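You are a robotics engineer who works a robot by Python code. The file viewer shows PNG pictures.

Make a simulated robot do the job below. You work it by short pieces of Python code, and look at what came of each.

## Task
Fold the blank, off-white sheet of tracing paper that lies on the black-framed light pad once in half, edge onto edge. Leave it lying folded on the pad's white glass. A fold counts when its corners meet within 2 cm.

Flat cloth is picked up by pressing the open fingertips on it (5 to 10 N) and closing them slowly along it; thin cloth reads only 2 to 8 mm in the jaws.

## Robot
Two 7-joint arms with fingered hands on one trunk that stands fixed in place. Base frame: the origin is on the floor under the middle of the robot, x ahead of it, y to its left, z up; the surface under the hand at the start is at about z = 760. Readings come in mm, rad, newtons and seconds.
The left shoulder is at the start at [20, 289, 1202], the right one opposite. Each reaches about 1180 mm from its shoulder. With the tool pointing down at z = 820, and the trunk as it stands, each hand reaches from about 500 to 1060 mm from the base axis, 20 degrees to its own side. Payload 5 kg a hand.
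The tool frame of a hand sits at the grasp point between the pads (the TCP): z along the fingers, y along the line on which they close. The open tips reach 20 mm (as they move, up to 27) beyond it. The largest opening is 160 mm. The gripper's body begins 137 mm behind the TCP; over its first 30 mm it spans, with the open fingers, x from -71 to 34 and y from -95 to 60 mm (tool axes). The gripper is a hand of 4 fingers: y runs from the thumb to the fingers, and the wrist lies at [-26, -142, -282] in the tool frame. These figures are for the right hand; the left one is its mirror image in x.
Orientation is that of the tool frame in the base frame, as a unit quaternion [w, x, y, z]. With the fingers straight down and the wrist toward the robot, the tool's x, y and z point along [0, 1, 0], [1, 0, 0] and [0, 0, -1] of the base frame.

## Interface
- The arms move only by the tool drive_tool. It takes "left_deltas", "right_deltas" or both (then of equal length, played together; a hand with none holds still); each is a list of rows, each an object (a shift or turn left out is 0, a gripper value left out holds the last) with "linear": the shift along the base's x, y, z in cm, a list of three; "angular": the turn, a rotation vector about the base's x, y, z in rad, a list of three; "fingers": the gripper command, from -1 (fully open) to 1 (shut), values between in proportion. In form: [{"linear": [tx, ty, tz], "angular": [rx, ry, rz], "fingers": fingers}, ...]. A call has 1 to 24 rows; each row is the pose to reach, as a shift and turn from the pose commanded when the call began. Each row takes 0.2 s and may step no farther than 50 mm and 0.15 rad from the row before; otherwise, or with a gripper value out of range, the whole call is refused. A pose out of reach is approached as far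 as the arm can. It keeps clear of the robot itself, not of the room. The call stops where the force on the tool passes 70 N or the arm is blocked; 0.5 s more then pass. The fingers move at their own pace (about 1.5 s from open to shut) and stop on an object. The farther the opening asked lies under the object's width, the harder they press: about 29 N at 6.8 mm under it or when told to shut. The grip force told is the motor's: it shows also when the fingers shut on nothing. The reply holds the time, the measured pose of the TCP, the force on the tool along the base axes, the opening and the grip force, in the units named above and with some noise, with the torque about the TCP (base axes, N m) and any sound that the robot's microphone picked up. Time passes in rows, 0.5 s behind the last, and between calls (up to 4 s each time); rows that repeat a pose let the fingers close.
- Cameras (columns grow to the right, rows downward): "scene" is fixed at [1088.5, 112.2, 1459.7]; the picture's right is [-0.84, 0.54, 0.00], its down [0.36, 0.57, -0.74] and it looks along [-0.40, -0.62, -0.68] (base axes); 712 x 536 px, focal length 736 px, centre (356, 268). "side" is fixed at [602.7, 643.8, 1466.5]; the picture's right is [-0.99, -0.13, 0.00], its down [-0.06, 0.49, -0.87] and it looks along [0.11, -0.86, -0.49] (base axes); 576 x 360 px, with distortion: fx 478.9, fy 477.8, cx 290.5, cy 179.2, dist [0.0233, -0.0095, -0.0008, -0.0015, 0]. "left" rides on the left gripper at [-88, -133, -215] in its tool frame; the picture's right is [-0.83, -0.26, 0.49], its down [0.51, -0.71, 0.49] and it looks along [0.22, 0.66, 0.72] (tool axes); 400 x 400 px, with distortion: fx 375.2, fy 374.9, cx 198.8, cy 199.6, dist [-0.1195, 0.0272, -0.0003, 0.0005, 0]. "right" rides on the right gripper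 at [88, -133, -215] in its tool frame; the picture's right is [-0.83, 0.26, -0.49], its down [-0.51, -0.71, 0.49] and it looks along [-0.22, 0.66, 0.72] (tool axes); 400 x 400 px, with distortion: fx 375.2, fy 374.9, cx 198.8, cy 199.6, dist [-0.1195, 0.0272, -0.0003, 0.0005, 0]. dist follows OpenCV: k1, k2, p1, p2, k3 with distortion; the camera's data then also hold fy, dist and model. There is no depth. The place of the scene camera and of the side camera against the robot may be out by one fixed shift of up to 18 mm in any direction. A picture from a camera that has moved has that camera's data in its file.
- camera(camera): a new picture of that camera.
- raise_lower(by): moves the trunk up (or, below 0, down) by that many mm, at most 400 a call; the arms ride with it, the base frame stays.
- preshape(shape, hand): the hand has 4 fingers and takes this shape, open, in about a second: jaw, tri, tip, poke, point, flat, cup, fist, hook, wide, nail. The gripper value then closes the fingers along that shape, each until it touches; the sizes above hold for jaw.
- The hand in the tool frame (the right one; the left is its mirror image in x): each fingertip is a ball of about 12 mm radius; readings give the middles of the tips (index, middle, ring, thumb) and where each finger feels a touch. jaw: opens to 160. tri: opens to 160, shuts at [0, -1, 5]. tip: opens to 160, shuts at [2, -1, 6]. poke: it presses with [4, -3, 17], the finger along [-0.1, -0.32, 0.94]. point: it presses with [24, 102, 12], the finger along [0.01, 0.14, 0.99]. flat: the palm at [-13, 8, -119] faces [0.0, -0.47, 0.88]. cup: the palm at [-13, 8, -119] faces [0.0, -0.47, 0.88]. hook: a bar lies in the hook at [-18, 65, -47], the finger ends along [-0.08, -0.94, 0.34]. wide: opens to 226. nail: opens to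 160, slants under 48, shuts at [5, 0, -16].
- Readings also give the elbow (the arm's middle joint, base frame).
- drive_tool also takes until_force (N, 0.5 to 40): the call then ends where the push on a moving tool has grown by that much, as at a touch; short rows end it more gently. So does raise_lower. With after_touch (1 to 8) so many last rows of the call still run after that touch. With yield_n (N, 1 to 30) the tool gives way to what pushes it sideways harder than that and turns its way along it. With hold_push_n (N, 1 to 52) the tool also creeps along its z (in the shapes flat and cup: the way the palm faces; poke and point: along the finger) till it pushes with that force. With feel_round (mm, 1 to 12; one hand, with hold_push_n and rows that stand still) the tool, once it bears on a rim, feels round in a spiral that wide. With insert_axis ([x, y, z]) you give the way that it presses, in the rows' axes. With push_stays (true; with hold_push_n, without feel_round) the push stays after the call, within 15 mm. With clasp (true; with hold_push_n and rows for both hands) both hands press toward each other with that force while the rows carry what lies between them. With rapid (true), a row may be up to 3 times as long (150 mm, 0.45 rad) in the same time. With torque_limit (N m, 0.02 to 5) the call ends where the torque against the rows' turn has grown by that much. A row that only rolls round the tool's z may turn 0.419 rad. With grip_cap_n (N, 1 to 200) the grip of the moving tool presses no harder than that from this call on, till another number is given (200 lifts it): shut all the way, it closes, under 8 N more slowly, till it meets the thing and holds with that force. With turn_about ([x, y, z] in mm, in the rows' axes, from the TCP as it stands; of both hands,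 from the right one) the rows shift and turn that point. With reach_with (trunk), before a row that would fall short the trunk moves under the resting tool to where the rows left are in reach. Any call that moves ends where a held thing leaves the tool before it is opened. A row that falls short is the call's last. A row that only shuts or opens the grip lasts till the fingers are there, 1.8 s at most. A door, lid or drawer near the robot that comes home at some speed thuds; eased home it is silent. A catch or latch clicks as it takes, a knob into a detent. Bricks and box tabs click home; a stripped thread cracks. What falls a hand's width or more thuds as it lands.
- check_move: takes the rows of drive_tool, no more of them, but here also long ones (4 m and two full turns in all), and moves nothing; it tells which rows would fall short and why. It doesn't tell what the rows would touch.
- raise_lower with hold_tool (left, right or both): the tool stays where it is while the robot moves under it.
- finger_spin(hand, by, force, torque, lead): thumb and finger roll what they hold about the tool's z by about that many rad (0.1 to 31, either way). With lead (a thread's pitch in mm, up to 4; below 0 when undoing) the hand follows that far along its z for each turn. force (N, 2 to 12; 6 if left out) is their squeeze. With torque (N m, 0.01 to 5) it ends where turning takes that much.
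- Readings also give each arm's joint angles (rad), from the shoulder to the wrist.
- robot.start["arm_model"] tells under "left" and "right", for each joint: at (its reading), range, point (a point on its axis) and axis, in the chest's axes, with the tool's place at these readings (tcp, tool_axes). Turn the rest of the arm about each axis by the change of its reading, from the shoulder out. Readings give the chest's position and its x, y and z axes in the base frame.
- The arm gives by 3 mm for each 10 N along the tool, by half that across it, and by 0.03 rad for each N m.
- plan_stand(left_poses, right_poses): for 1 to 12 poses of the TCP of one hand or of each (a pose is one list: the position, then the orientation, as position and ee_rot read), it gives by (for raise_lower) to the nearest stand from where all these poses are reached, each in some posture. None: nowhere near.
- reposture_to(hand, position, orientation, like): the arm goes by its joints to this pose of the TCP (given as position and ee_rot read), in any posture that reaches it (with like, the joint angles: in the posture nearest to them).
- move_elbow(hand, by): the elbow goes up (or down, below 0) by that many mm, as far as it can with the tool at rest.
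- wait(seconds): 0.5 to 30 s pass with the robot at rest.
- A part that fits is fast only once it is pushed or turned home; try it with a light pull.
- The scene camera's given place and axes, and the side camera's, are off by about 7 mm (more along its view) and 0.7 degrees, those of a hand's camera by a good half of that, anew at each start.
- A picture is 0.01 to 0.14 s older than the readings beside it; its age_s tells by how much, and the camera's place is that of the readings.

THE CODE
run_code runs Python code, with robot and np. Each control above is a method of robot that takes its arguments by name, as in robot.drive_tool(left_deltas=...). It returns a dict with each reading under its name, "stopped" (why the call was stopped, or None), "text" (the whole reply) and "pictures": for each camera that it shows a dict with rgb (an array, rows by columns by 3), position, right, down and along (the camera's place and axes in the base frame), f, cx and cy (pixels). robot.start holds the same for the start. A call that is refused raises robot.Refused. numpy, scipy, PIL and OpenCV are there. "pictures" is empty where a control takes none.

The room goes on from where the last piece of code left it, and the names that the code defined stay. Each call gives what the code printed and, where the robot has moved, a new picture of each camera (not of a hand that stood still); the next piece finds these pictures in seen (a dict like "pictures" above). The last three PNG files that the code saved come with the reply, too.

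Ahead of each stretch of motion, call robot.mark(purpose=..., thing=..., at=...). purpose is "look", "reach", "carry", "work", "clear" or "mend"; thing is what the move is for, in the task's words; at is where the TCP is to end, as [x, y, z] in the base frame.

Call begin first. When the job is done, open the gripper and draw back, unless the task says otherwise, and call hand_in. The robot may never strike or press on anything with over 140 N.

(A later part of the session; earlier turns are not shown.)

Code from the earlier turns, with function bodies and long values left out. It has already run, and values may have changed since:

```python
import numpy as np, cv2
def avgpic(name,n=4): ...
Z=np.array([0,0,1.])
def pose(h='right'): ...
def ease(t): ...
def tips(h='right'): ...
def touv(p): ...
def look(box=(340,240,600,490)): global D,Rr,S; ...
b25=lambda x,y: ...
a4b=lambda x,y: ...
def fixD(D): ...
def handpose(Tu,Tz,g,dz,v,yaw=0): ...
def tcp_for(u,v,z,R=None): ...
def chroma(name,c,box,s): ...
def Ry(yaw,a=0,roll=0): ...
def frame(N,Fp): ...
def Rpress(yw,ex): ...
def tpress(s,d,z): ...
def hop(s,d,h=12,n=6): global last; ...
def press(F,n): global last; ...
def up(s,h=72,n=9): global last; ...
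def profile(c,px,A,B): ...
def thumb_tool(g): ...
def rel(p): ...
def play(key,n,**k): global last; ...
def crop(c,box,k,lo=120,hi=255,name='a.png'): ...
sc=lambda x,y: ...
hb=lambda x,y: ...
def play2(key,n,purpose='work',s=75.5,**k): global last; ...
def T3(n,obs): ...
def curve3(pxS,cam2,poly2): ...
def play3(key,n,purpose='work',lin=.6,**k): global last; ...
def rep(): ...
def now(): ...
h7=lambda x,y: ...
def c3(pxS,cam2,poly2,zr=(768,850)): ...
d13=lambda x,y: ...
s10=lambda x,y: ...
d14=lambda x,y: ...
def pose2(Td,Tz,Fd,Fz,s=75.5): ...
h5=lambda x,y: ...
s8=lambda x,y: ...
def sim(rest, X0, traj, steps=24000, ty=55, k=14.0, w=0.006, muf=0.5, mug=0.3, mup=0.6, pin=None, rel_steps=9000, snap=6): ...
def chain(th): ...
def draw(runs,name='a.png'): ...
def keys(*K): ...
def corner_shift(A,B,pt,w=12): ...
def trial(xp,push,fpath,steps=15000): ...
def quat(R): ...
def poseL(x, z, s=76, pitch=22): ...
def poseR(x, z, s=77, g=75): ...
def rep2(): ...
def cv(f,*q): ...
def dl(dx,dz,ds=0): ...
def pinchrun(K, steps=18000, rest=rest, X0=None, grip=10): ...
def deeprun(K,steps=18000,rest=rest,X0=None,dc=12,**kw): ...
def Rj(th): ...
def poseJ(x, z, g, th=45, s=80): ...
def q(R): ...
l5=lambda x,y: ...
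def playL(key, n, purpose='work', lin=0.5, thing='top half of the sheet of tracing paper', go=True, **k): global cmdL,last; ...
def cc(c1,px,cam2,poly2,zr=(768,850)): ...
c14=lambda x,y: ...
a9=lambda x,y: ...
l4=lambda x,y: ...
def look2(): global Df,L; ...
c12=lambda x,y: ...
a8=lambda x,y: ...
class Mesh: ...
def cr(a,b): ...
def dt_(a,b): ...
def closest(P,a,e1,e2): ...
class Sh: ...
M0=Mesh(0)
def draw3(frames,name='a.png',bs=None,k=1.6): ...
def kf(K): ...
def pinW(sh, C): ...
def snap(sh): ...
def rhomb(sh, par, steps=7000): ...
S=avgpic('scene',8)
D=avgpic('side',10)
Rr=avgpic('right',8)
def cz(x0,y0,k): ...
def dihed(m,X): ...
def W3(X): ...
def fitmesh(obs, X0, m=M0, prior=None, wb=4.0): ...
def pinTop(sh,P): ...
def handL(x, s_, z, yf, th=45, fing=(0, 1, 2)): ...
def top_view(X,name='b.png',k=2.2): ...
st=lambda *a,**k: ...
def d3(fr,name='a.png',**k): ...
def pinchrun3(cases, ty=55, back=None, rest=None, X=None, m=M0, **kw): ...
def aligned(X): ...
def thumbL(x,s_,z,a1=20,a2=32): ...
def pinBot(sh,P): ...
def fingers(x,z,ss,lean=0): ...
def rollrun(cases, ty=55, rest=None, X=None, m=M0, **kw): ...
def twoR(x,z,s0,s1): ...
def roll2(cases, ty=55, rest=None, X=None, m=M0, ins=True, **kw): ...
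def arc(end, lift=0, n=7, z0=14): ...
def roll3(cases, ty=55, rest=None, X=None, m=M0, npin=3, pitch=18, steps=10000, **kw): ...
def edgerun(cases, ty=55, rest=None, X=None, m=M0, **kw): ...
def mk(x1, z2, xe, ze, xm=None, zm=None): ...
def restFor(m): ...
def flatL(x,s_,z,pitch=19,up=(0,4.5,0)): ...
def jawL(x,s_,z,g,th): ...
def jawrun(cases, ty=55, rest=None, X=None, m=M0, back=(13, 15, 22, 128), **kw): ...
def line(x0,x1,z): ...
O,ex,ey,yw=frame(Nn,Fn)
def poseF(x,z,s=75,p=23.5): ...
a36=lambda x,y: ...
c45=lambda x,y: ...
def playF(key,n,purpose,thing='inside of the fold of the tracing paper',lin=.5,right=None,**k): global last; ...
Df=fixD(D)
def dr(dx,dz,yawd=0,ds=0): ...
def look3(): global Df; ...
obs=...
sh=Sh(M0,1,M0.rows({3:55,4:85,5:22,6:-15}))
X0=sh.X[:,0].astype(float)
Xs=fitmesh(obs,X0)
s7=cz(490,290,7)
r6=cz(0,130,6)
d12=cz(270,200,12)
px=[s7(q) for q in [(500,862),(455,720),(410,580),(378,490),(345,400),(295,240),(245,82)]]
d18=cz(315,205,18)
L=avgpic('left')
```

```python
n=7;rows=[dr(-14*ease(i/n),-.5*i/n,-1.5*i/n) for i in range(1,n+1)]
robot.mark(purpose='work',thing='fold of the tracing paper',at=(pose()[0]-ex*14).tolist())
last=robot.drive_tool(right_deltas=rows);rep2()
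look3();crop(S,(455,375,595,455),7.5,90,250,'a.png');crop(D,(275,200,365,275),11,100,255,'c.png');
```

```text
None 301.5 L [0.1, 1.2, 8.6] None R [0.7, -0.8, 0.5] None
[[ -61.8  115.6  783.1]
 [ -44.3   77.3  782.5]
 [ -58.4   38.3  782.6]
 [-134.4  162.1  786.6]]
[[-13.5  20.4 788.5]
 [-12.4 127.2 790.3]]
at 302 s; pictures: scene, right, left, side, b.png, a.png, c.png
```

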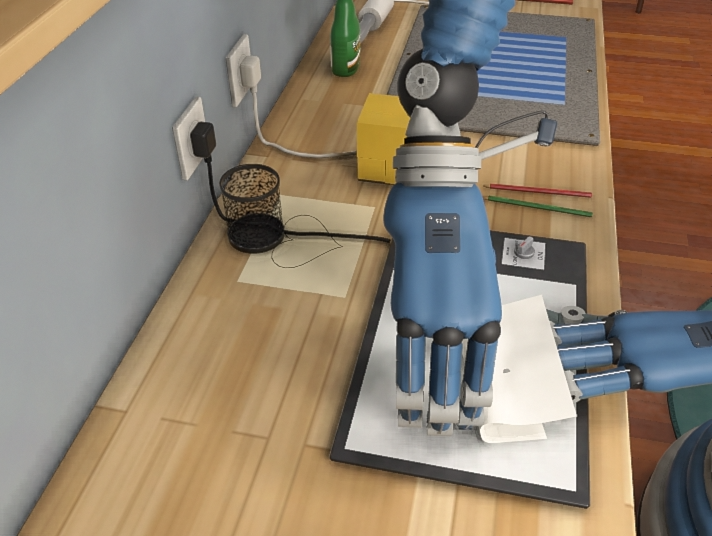

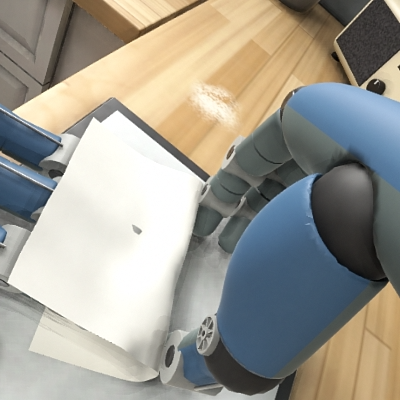

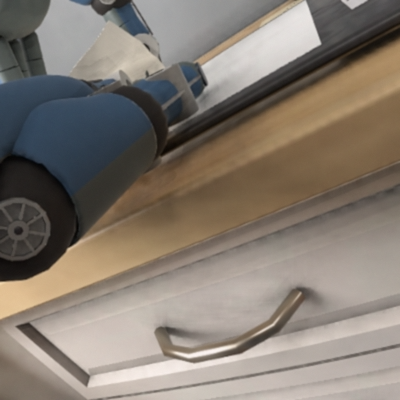

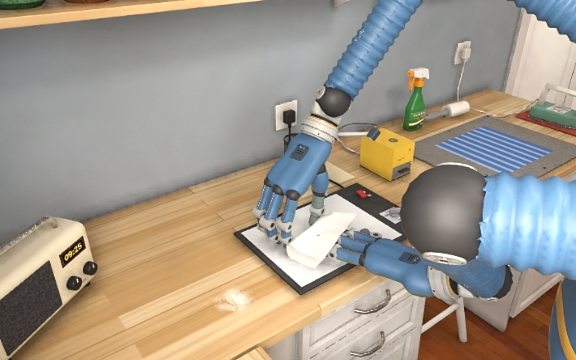

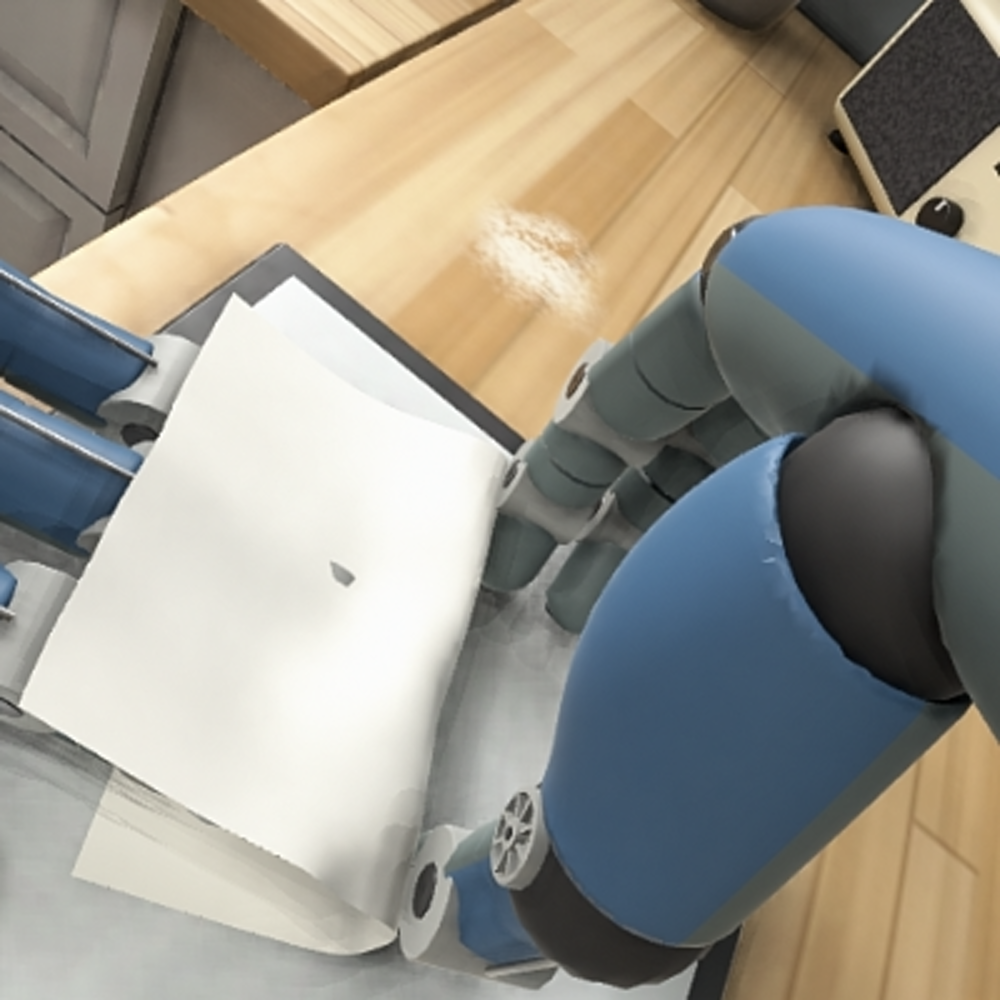

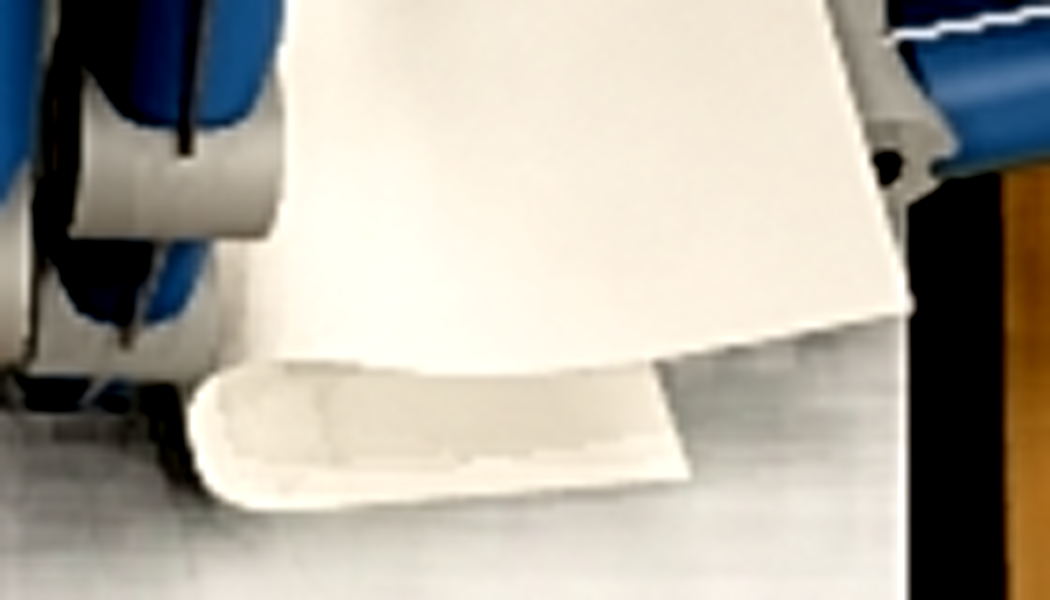

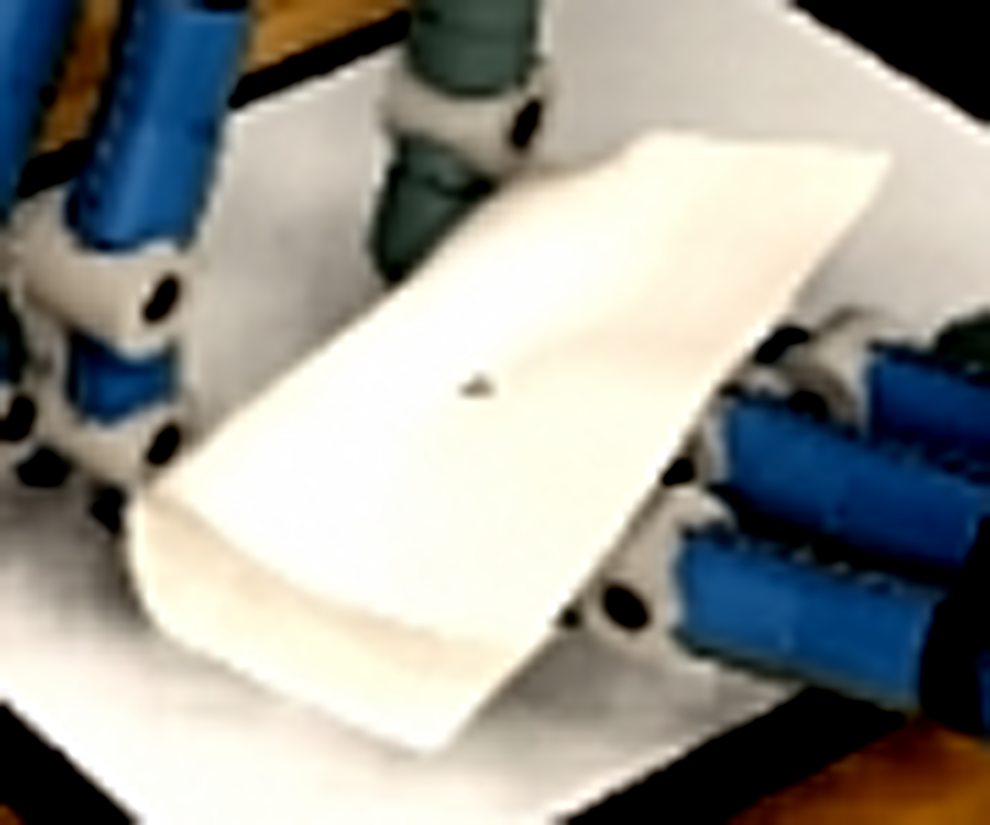

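```python
s75=cz(455,375,7.5);d11=cz(275,200,11)
print('near S',profile(S,[s75(q) for q in [(690,478),(500,495),(300,510),(245,507),(205,470),(190,425),(210,385),(260,363),(340,362),(480,375),(650,362),(910,310)]],O+ey*0,O+ex).T)
print('near D',profile(Df,[d11(q) for q in [(435,750),(290,690),(180,640),(145,605),(130,540),(150,487),(230,545),(330,595),(440,635),(530,650)]],O+ey*0,O+ex).T)
print('far D',profile(Df,[d11(q) for q in [(893,155),(780,145),(650,132),(600,165),(520,185)]],O+ey*149,O+ey*149+ex).T)
for s_ in (149,151): print(s_,'top',profile(Rr,[b25(*q) for q in [(18,705),(110,765),(200,818),(280,862),(340,900),(380,922),(398,932)]],O+ey*s_,O+ey*s_+ex).T,'bot',profile(Rr,[b25(*q) for q in [(73,875),(160,905),(250,930),(330,952),(370,950)]],O+ey*s_,O+ey*s_+ex).T)
crop(Rr,(0,270,190,400),6,150,255,'a.png');
```

```text
near S [[-102.8  -74.6  -45.   -36.6  -29.5  -26.   -27.8  -34.4  -46.1  -67.1
   -91.7 -127.8]
 [ 773.3  771.9  771.3  773.   783.   794.5  804.   808.6  807.6  802.4
   803.   811.8]]
near D [[-102.   -66.6  -38.8  -29.8  -26.   -31.2  -51.3  -76.  -102.3 -123.2]
 [ 774.8  773.2  773.2  778.2  793.4  809.3  803.5  802.1  804.3  810.3]]
far D [[-118.6  -91.4  -59.1  -46.8  -26.2]
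 [ 844.6  836.7  827.6  814.1  800.6]]
149 top [[-117.5 -100.7  -82.2  -63.7  -46.6  -34.8  -29. ]
 [ 858.1  847.5  837.8  829.2  817.9  811.8  808.7]] bot [[-94.9 -72.6 -50.4 -30.4 -25.7]
 [756.9 757.9 764.3 769.3 784.7]]
151 top [[-117.1 -100.9  -83.1  -65.4  -49.   -37.6  -32.1]
 [ 864.   853.9  844.6  836.3  825.4  819.5  816.5]] bot [[-95.3 -73.9 -52.6 -33.3 -28.9]
 [766.8 767.8 774.  778.7 793.5]]
at 302 s; pictures: a.png
```

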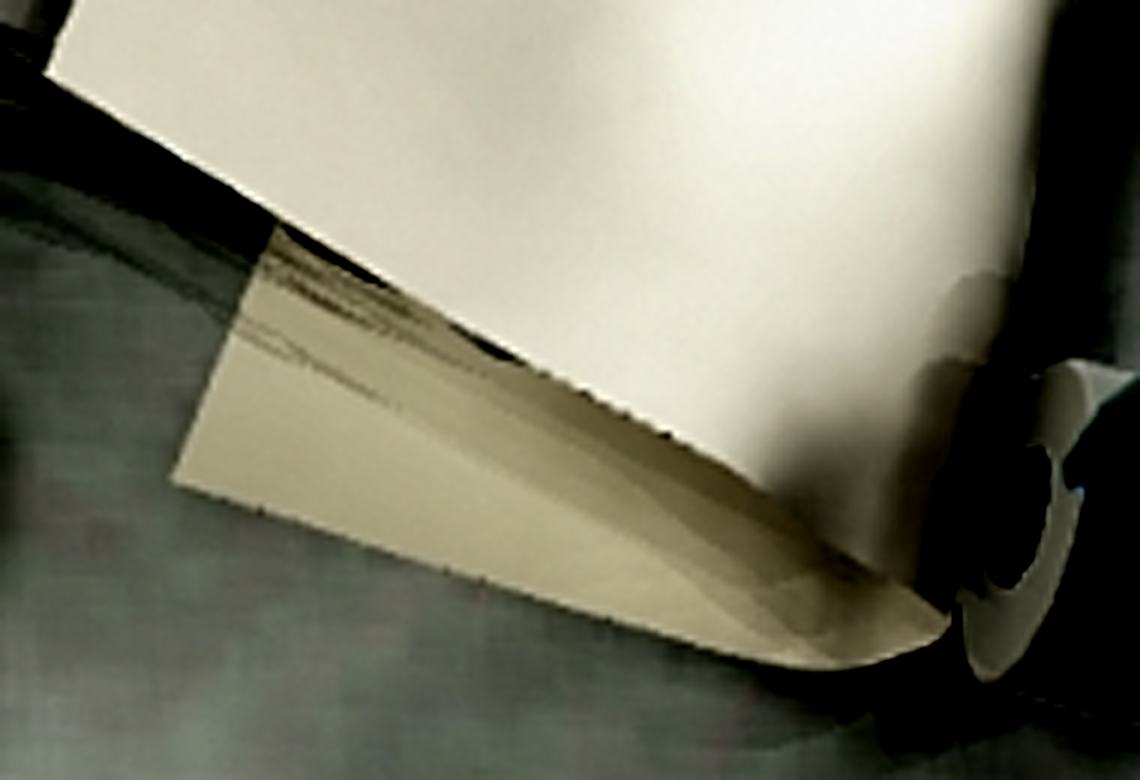

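```python
n=5;rows=[dr(-7*ease(i/n),0) for i in range(1,n+1)]
robot.mark(purpose='work',thing='fold of the tracing paper',at=(pose()[0]-ex*7).tolist())
last=robot.drive_tool(right_deltas=rows);rep2()
look3();crop(S,(455,375,595,455),7.5,90,250,'a.png');crop(D,(275,200,365,275),11,100,255,'c.png');
```

```text
None 303.0 L [-0.7, 1.3, 9.5] None R [1.2, -0.6, 0.0] None
[[ -61.8  116.   782.8]
 [ -44.5   77.2  782.9]
 [ -59.1   37.4  783.4]
 [-134.4  161.6  786.6]]
[[-21.4  22.3 790.2]
 [-20.2 129.1 791.9]]
at 303 s; pictures: scene, right, side, b.png, a.png, c.png
```

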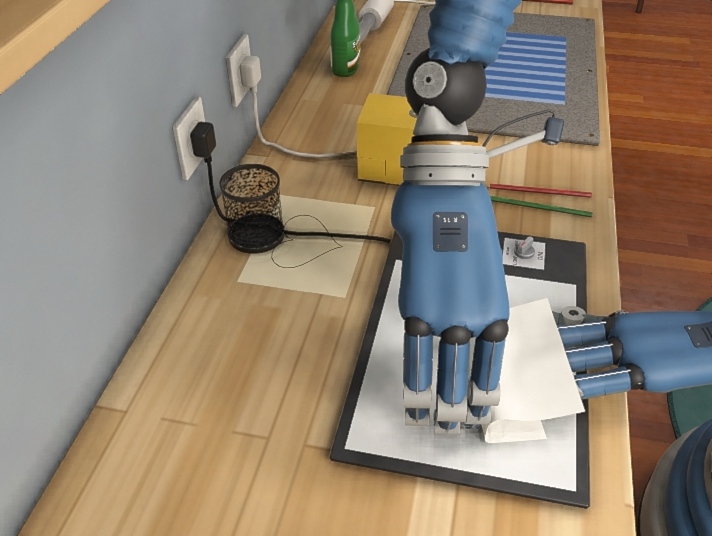

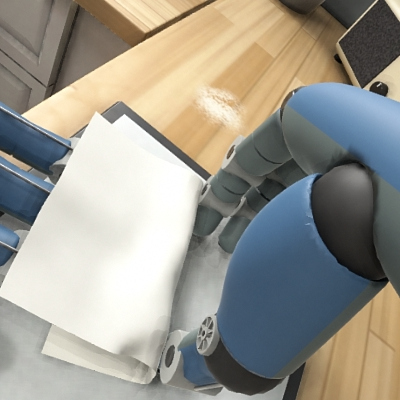

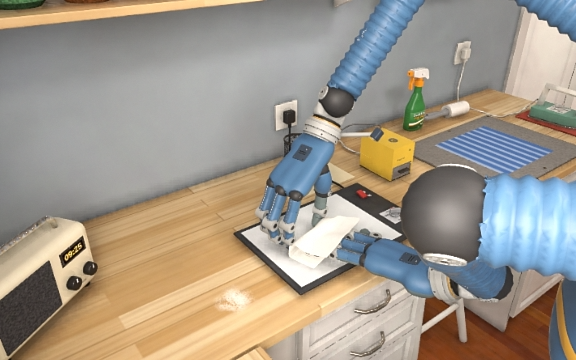

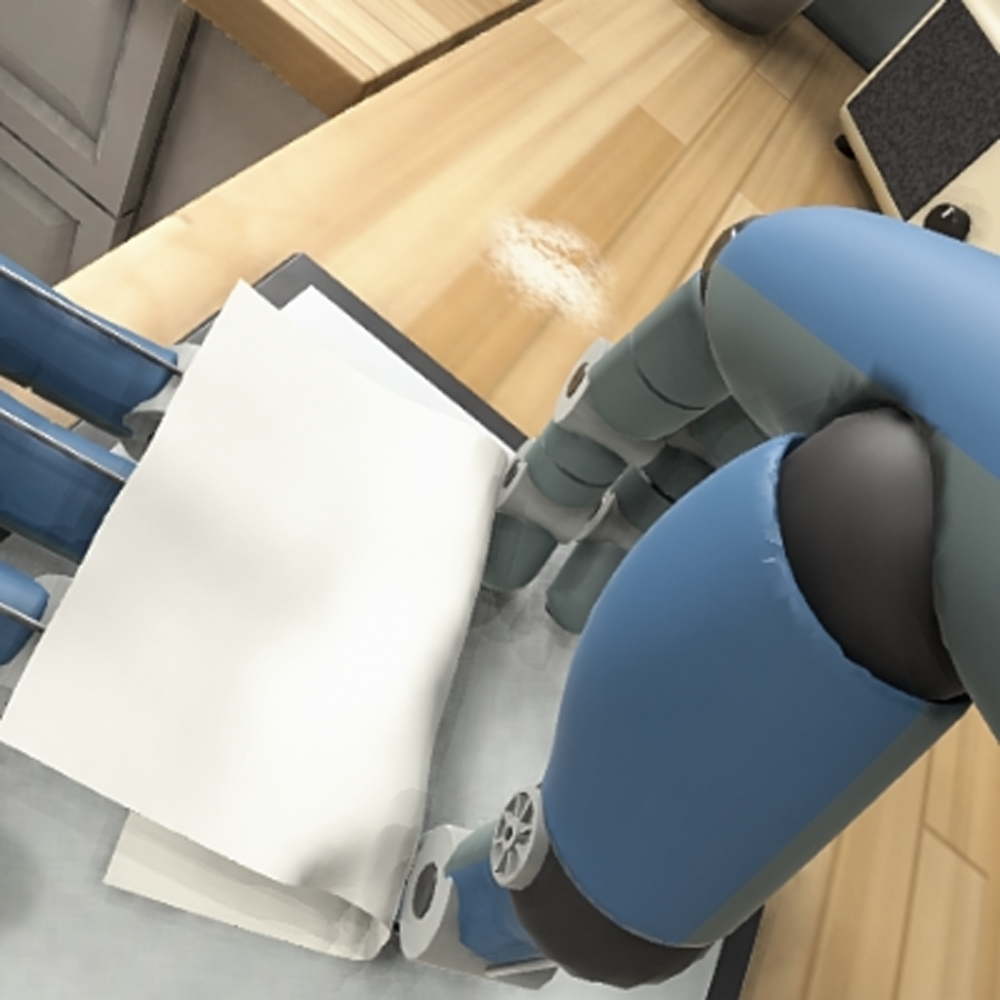

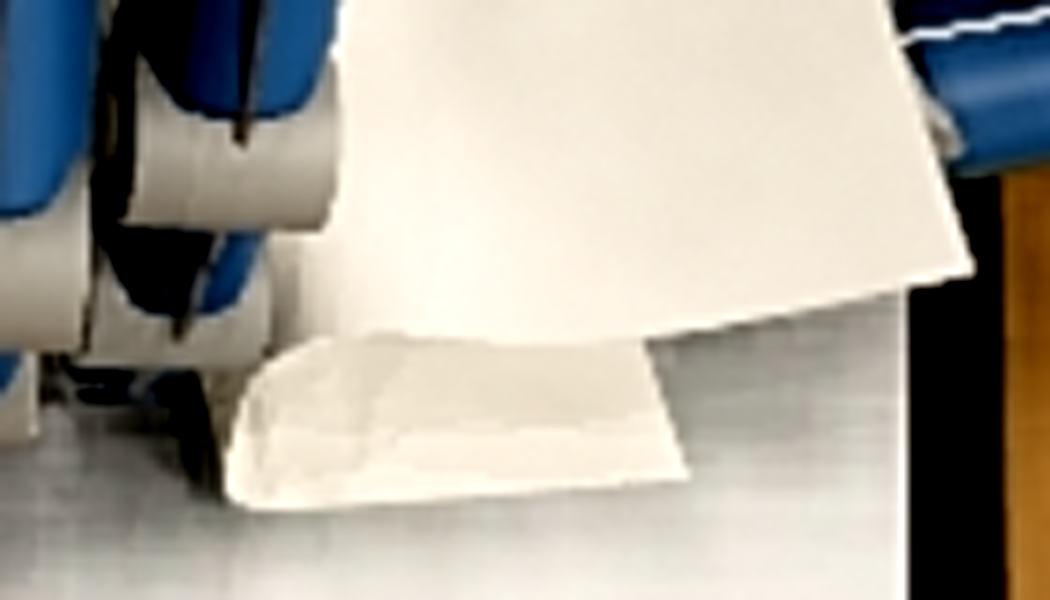

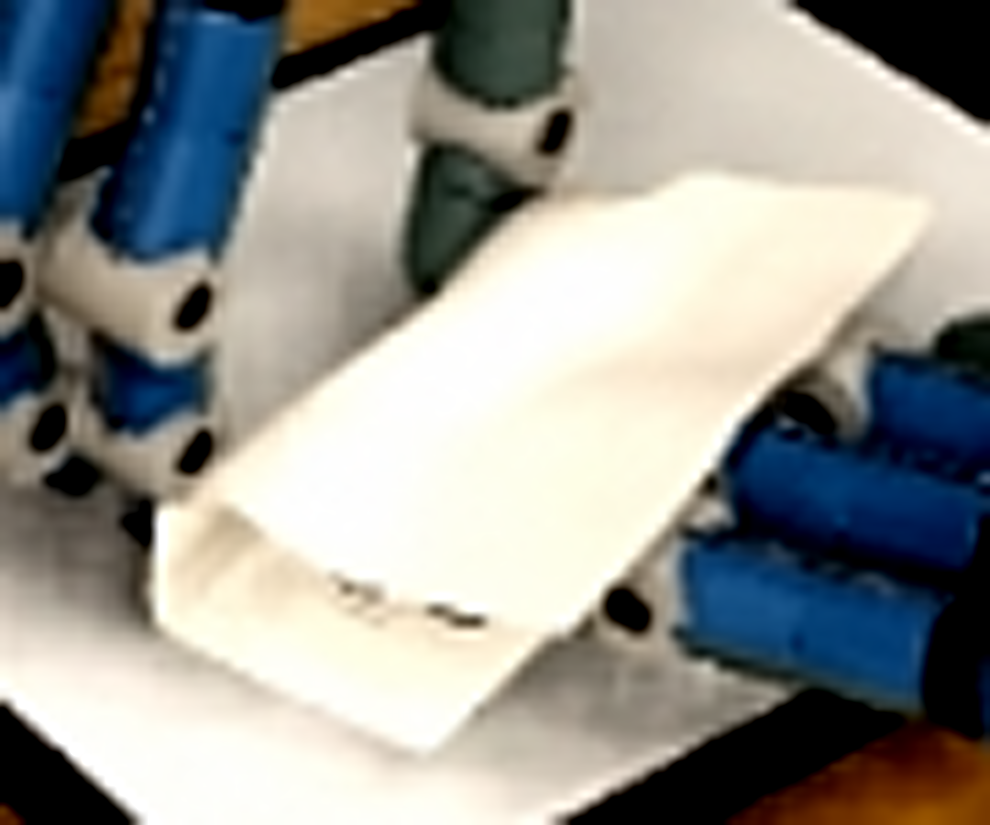

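```python
print('near S',profile(S,[s75(q) for q in [(690,478),(300,510),(235,505),(228,470),(245,395),(275,360),(325,337),(390,332),(480,343),(600,343),(750,320),(975,270)]],O+ey*0,O+ex).T)
print('near D',profile(Df,[d11(q) for q in [(428,752),(290,690),(165,625),(153,590),(160,510),(215,495),(240,515),(340,580),(450,618),(560,635)]],O+ey*0,O+ex).T)
print('far D',profile(Df,[d11(q) for q in [(935,200),(820,188),(700,172),(640,195),(545,195)]],O+ey*148,O+ey*148+ex).T)
for s_ in (147,150): print(s_,'top',profile(Rr,[b25(*q) for q in [(0,742),(130,810),(230,858),(300,885),(345,897),(385,918),(390,935)]],O+ey*s_,O+ey*s_+ex).T,'bot',profile(Rr,[b25(*q) for q in [(103,882),(200,912),(300,945),(360,961),(378,955)]],O+ey*s_,O+ey*s_+ex).T)
S=avgpic('scene',10);D=avgpic('side',12)
crop(Rr,(20,290,180,400),7,130,255,'b.png');crop(S,(475,405,535,450),18,170,250,'a.png');crop(D,(280,235,330,272),20,195,255,'c.png');
```

```text
near S [[-102.8  -45.   -35.   -32.9  -33.2  -36.5  -43.1  -52.4  -65.9  -83.5
  -104.6 -135.4]
 [ 773.3  771.3  773.6  782.7  801.   809.1  813.9  814.1  810.2  808.4
   811.7  820.4]]
near D [[-100.4  -66.6  -35.   -31.9  -33.7  -47.5  -53.7  -78.3 -104.6 -129.9]
 [ 773.5  773.2  775.3  783.1  804.6  814.5  812.2  807.   809.5  817.2]]
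far D [[-129.8 -102.4  -72.7  -57.9  -33.4]
 [ 838.   830.3  822.9  811.   801.3]]
147 top [[-126.4  -99.9  -77.   -60.7  -51.3  -39.4  -32.5]
 [ 829.4  818.8  811.2  809.5  812.1  806.5  793.9]] bot [[-94.2 -69.1 -41.4 -25.5 -25.8]
 [749.9 754.  754.4 758.2 771.1]]
150 top [[-125.7 -100.7  -79.1  -63.8  -54.8  -43.6  -37.1]
 [ 839.5  829.5  822.4  820.8  823.3  818.   806. ]] bot [[-95.3 -71.7 -45.5 -30.5 -30.8]
 [764.6 768.4 768.8 772.4 784.5]]
at 303 s; pictures: b.png, a.png, c.png
```

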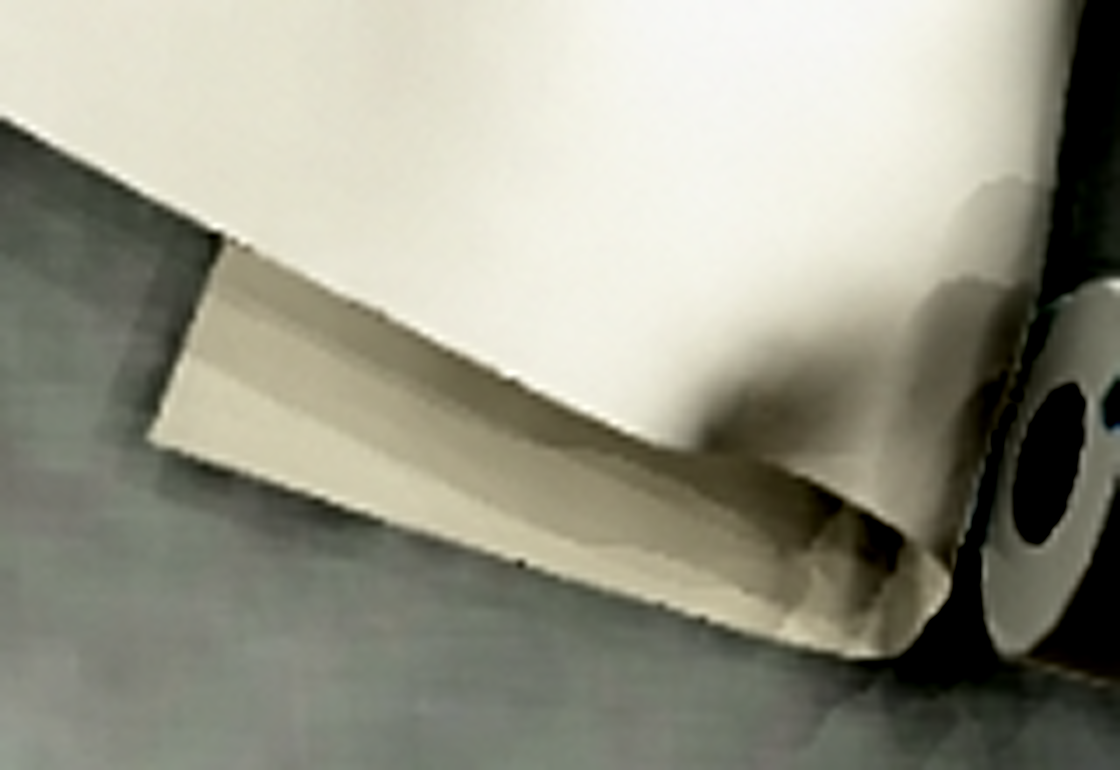

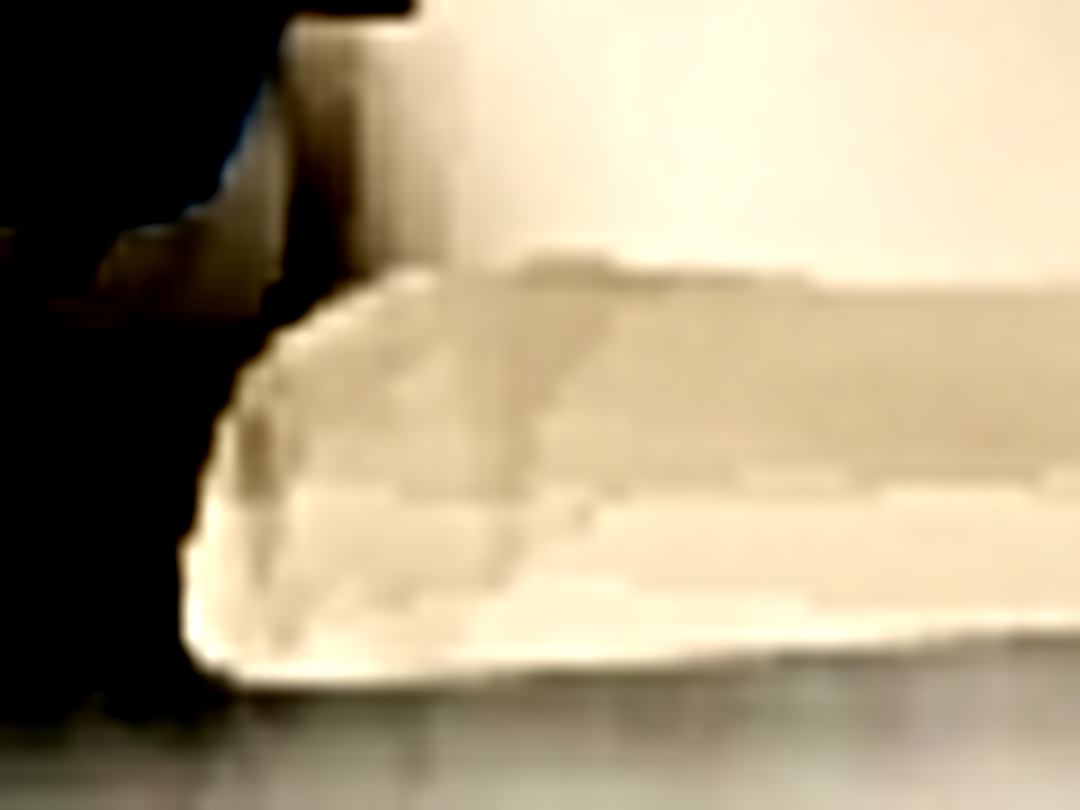

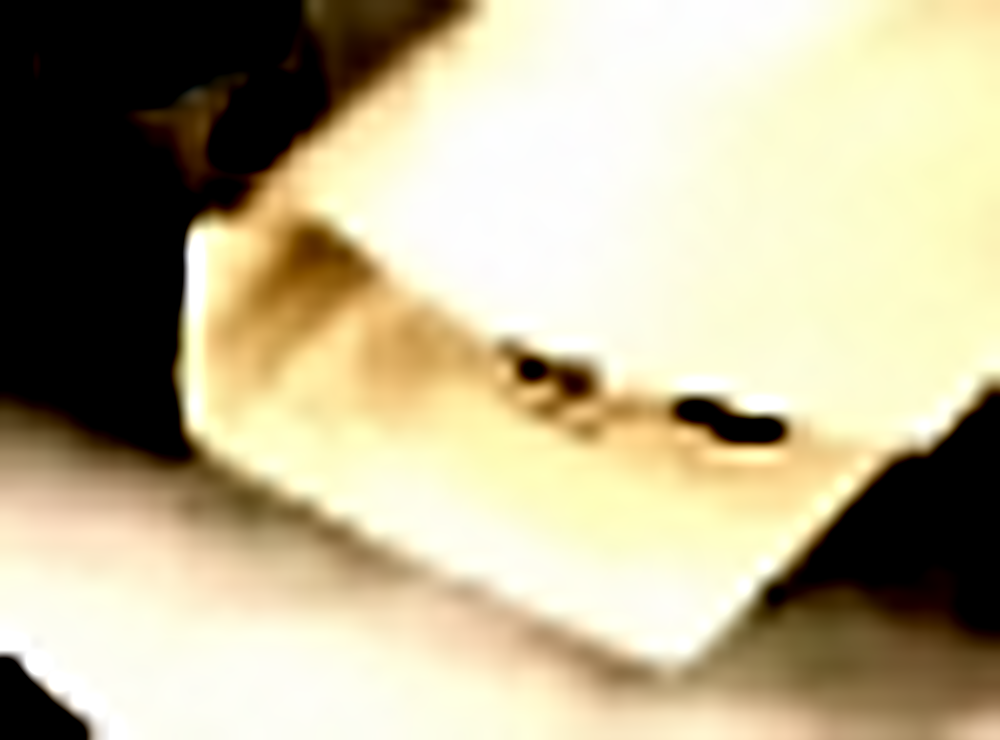

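```python
n=3;rows=[dr(-2.3*i/n,0,.9*i/n) for i in range(1,n+1)]
robot.mark(purpose='work',thing='fold of the tracing paper',at=(pose()[0]-ex*2.3).tolist())
last=robot.drive_tool(right_deltas=rows);rep2()
look3();crop(S,(455,375,595,455),7.5,90,250,'a.png');crop(D,(275,200,365,275),11,100,255,'c.png');
```

```text
None 304.1 L [-1.2, 1.1, 9.9] None R [0.2, -1.1, 0.4] None
[[ -62.6  115.9  783.3]
 [ -44.1   77.2  782.9]
 [ -58.7   38.5  783.3]
 [-135.   162.1  786.9]]
[[-23.3  20.9 790.2]
 [-20.4 127.3 791. ]]
at 304 s; pictures: scene, left, side, b.png, a.png, c.png
```

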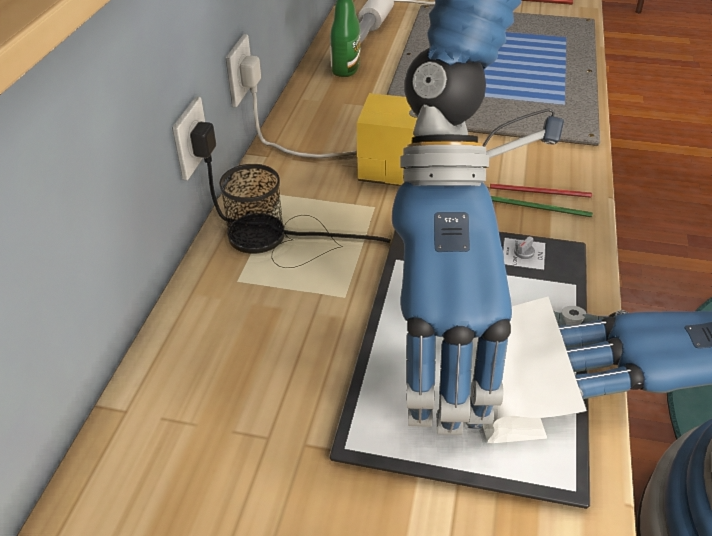

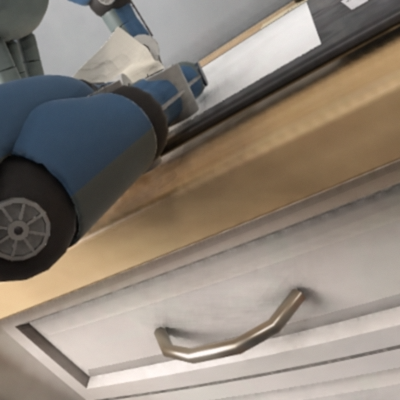

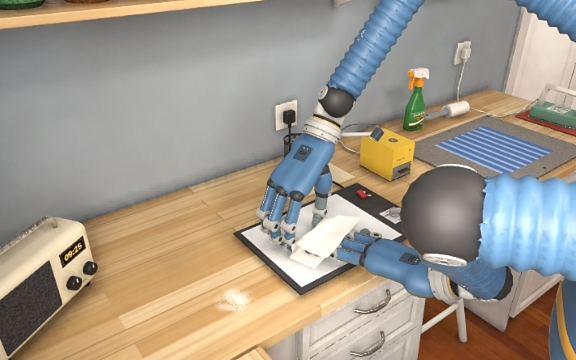

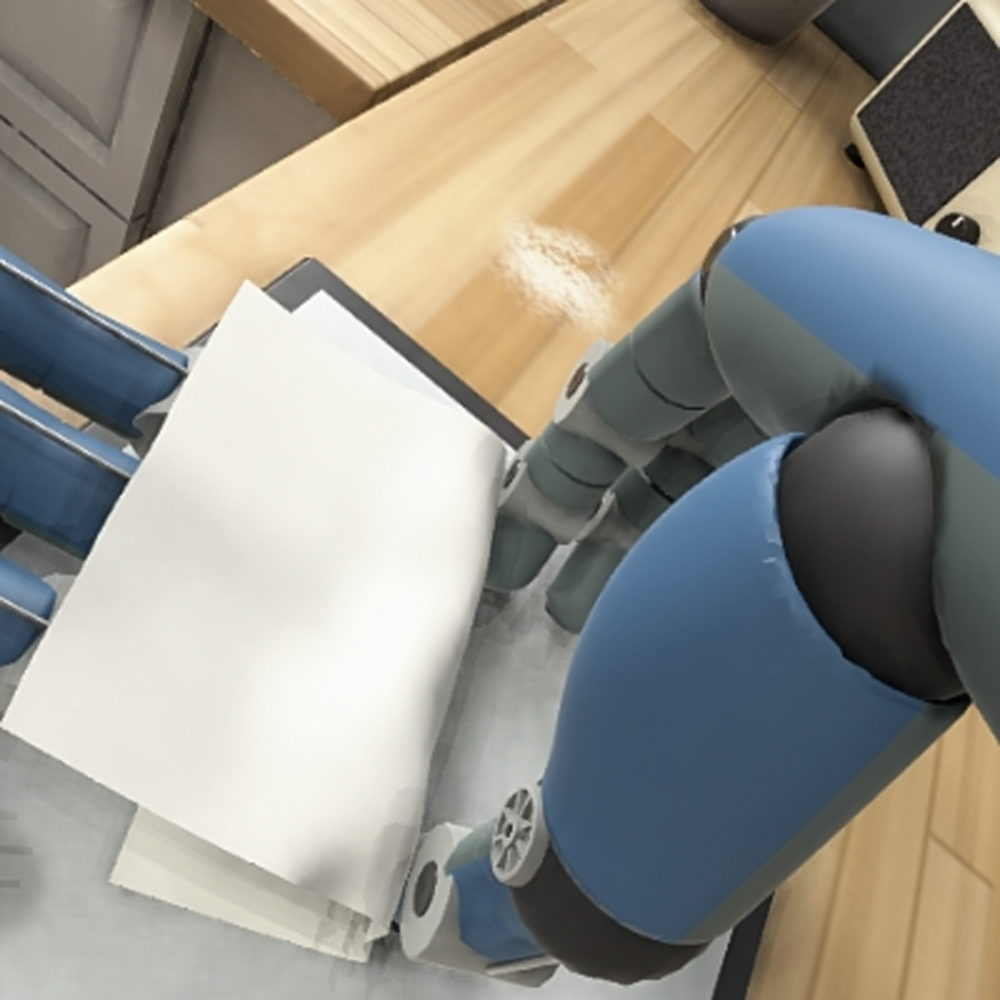

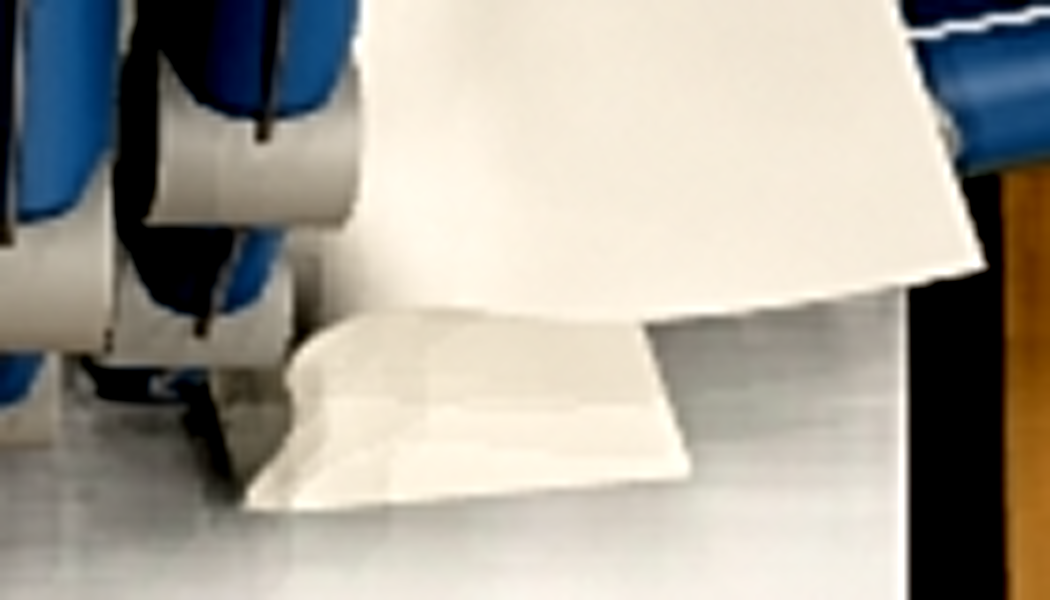

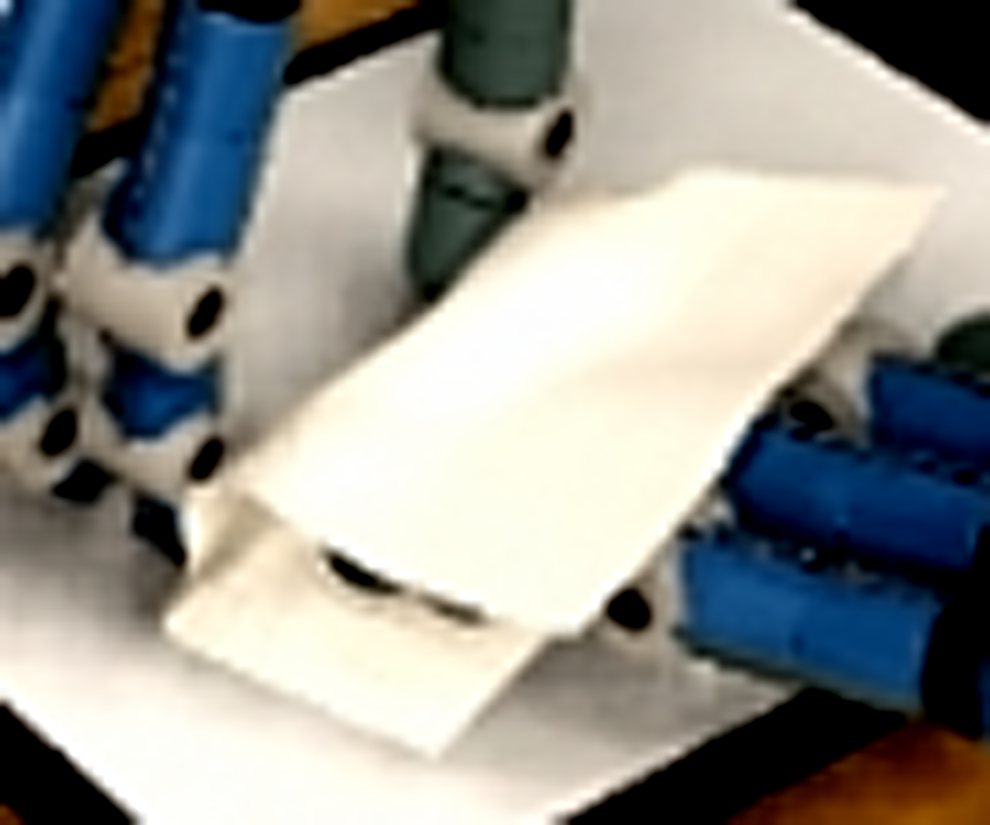

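```python
n=9;rows=[dr(28*ease(i/n),27*ease(np.clip((i-3)/(n-3),0,1)),-1.4*i/n) for i in range(1,n+1)]
robot.mark(purpose='clear',thing='fold of the tracing paper',at=(pose()[0]+ex*28+Z*27).tolist())
last=robot.drive_tool(right_deltas=rows);rep2()
look3();crop(S,(455,375,595,455),7.5,90,250,'a.png');crop(D,(275,200,365,275),11,100,255,'c.png');
```

```text
None 306.5 L [-0.7, -0.2, 10.6] None R [-0.5, -0.4, 0.5] None
[[ -62.4  115.7  783.5]
 [ -44.1   76.9  783.1]
 [ -58.9   38.3  783.4]
 [-134.6  162.2  787.2]]
[[  5.2  22.6 815.9]
 [  3.9 127.9 817.2]]
at 307 s; pictures: scene, right, side, b.png, a.png, c.png
```

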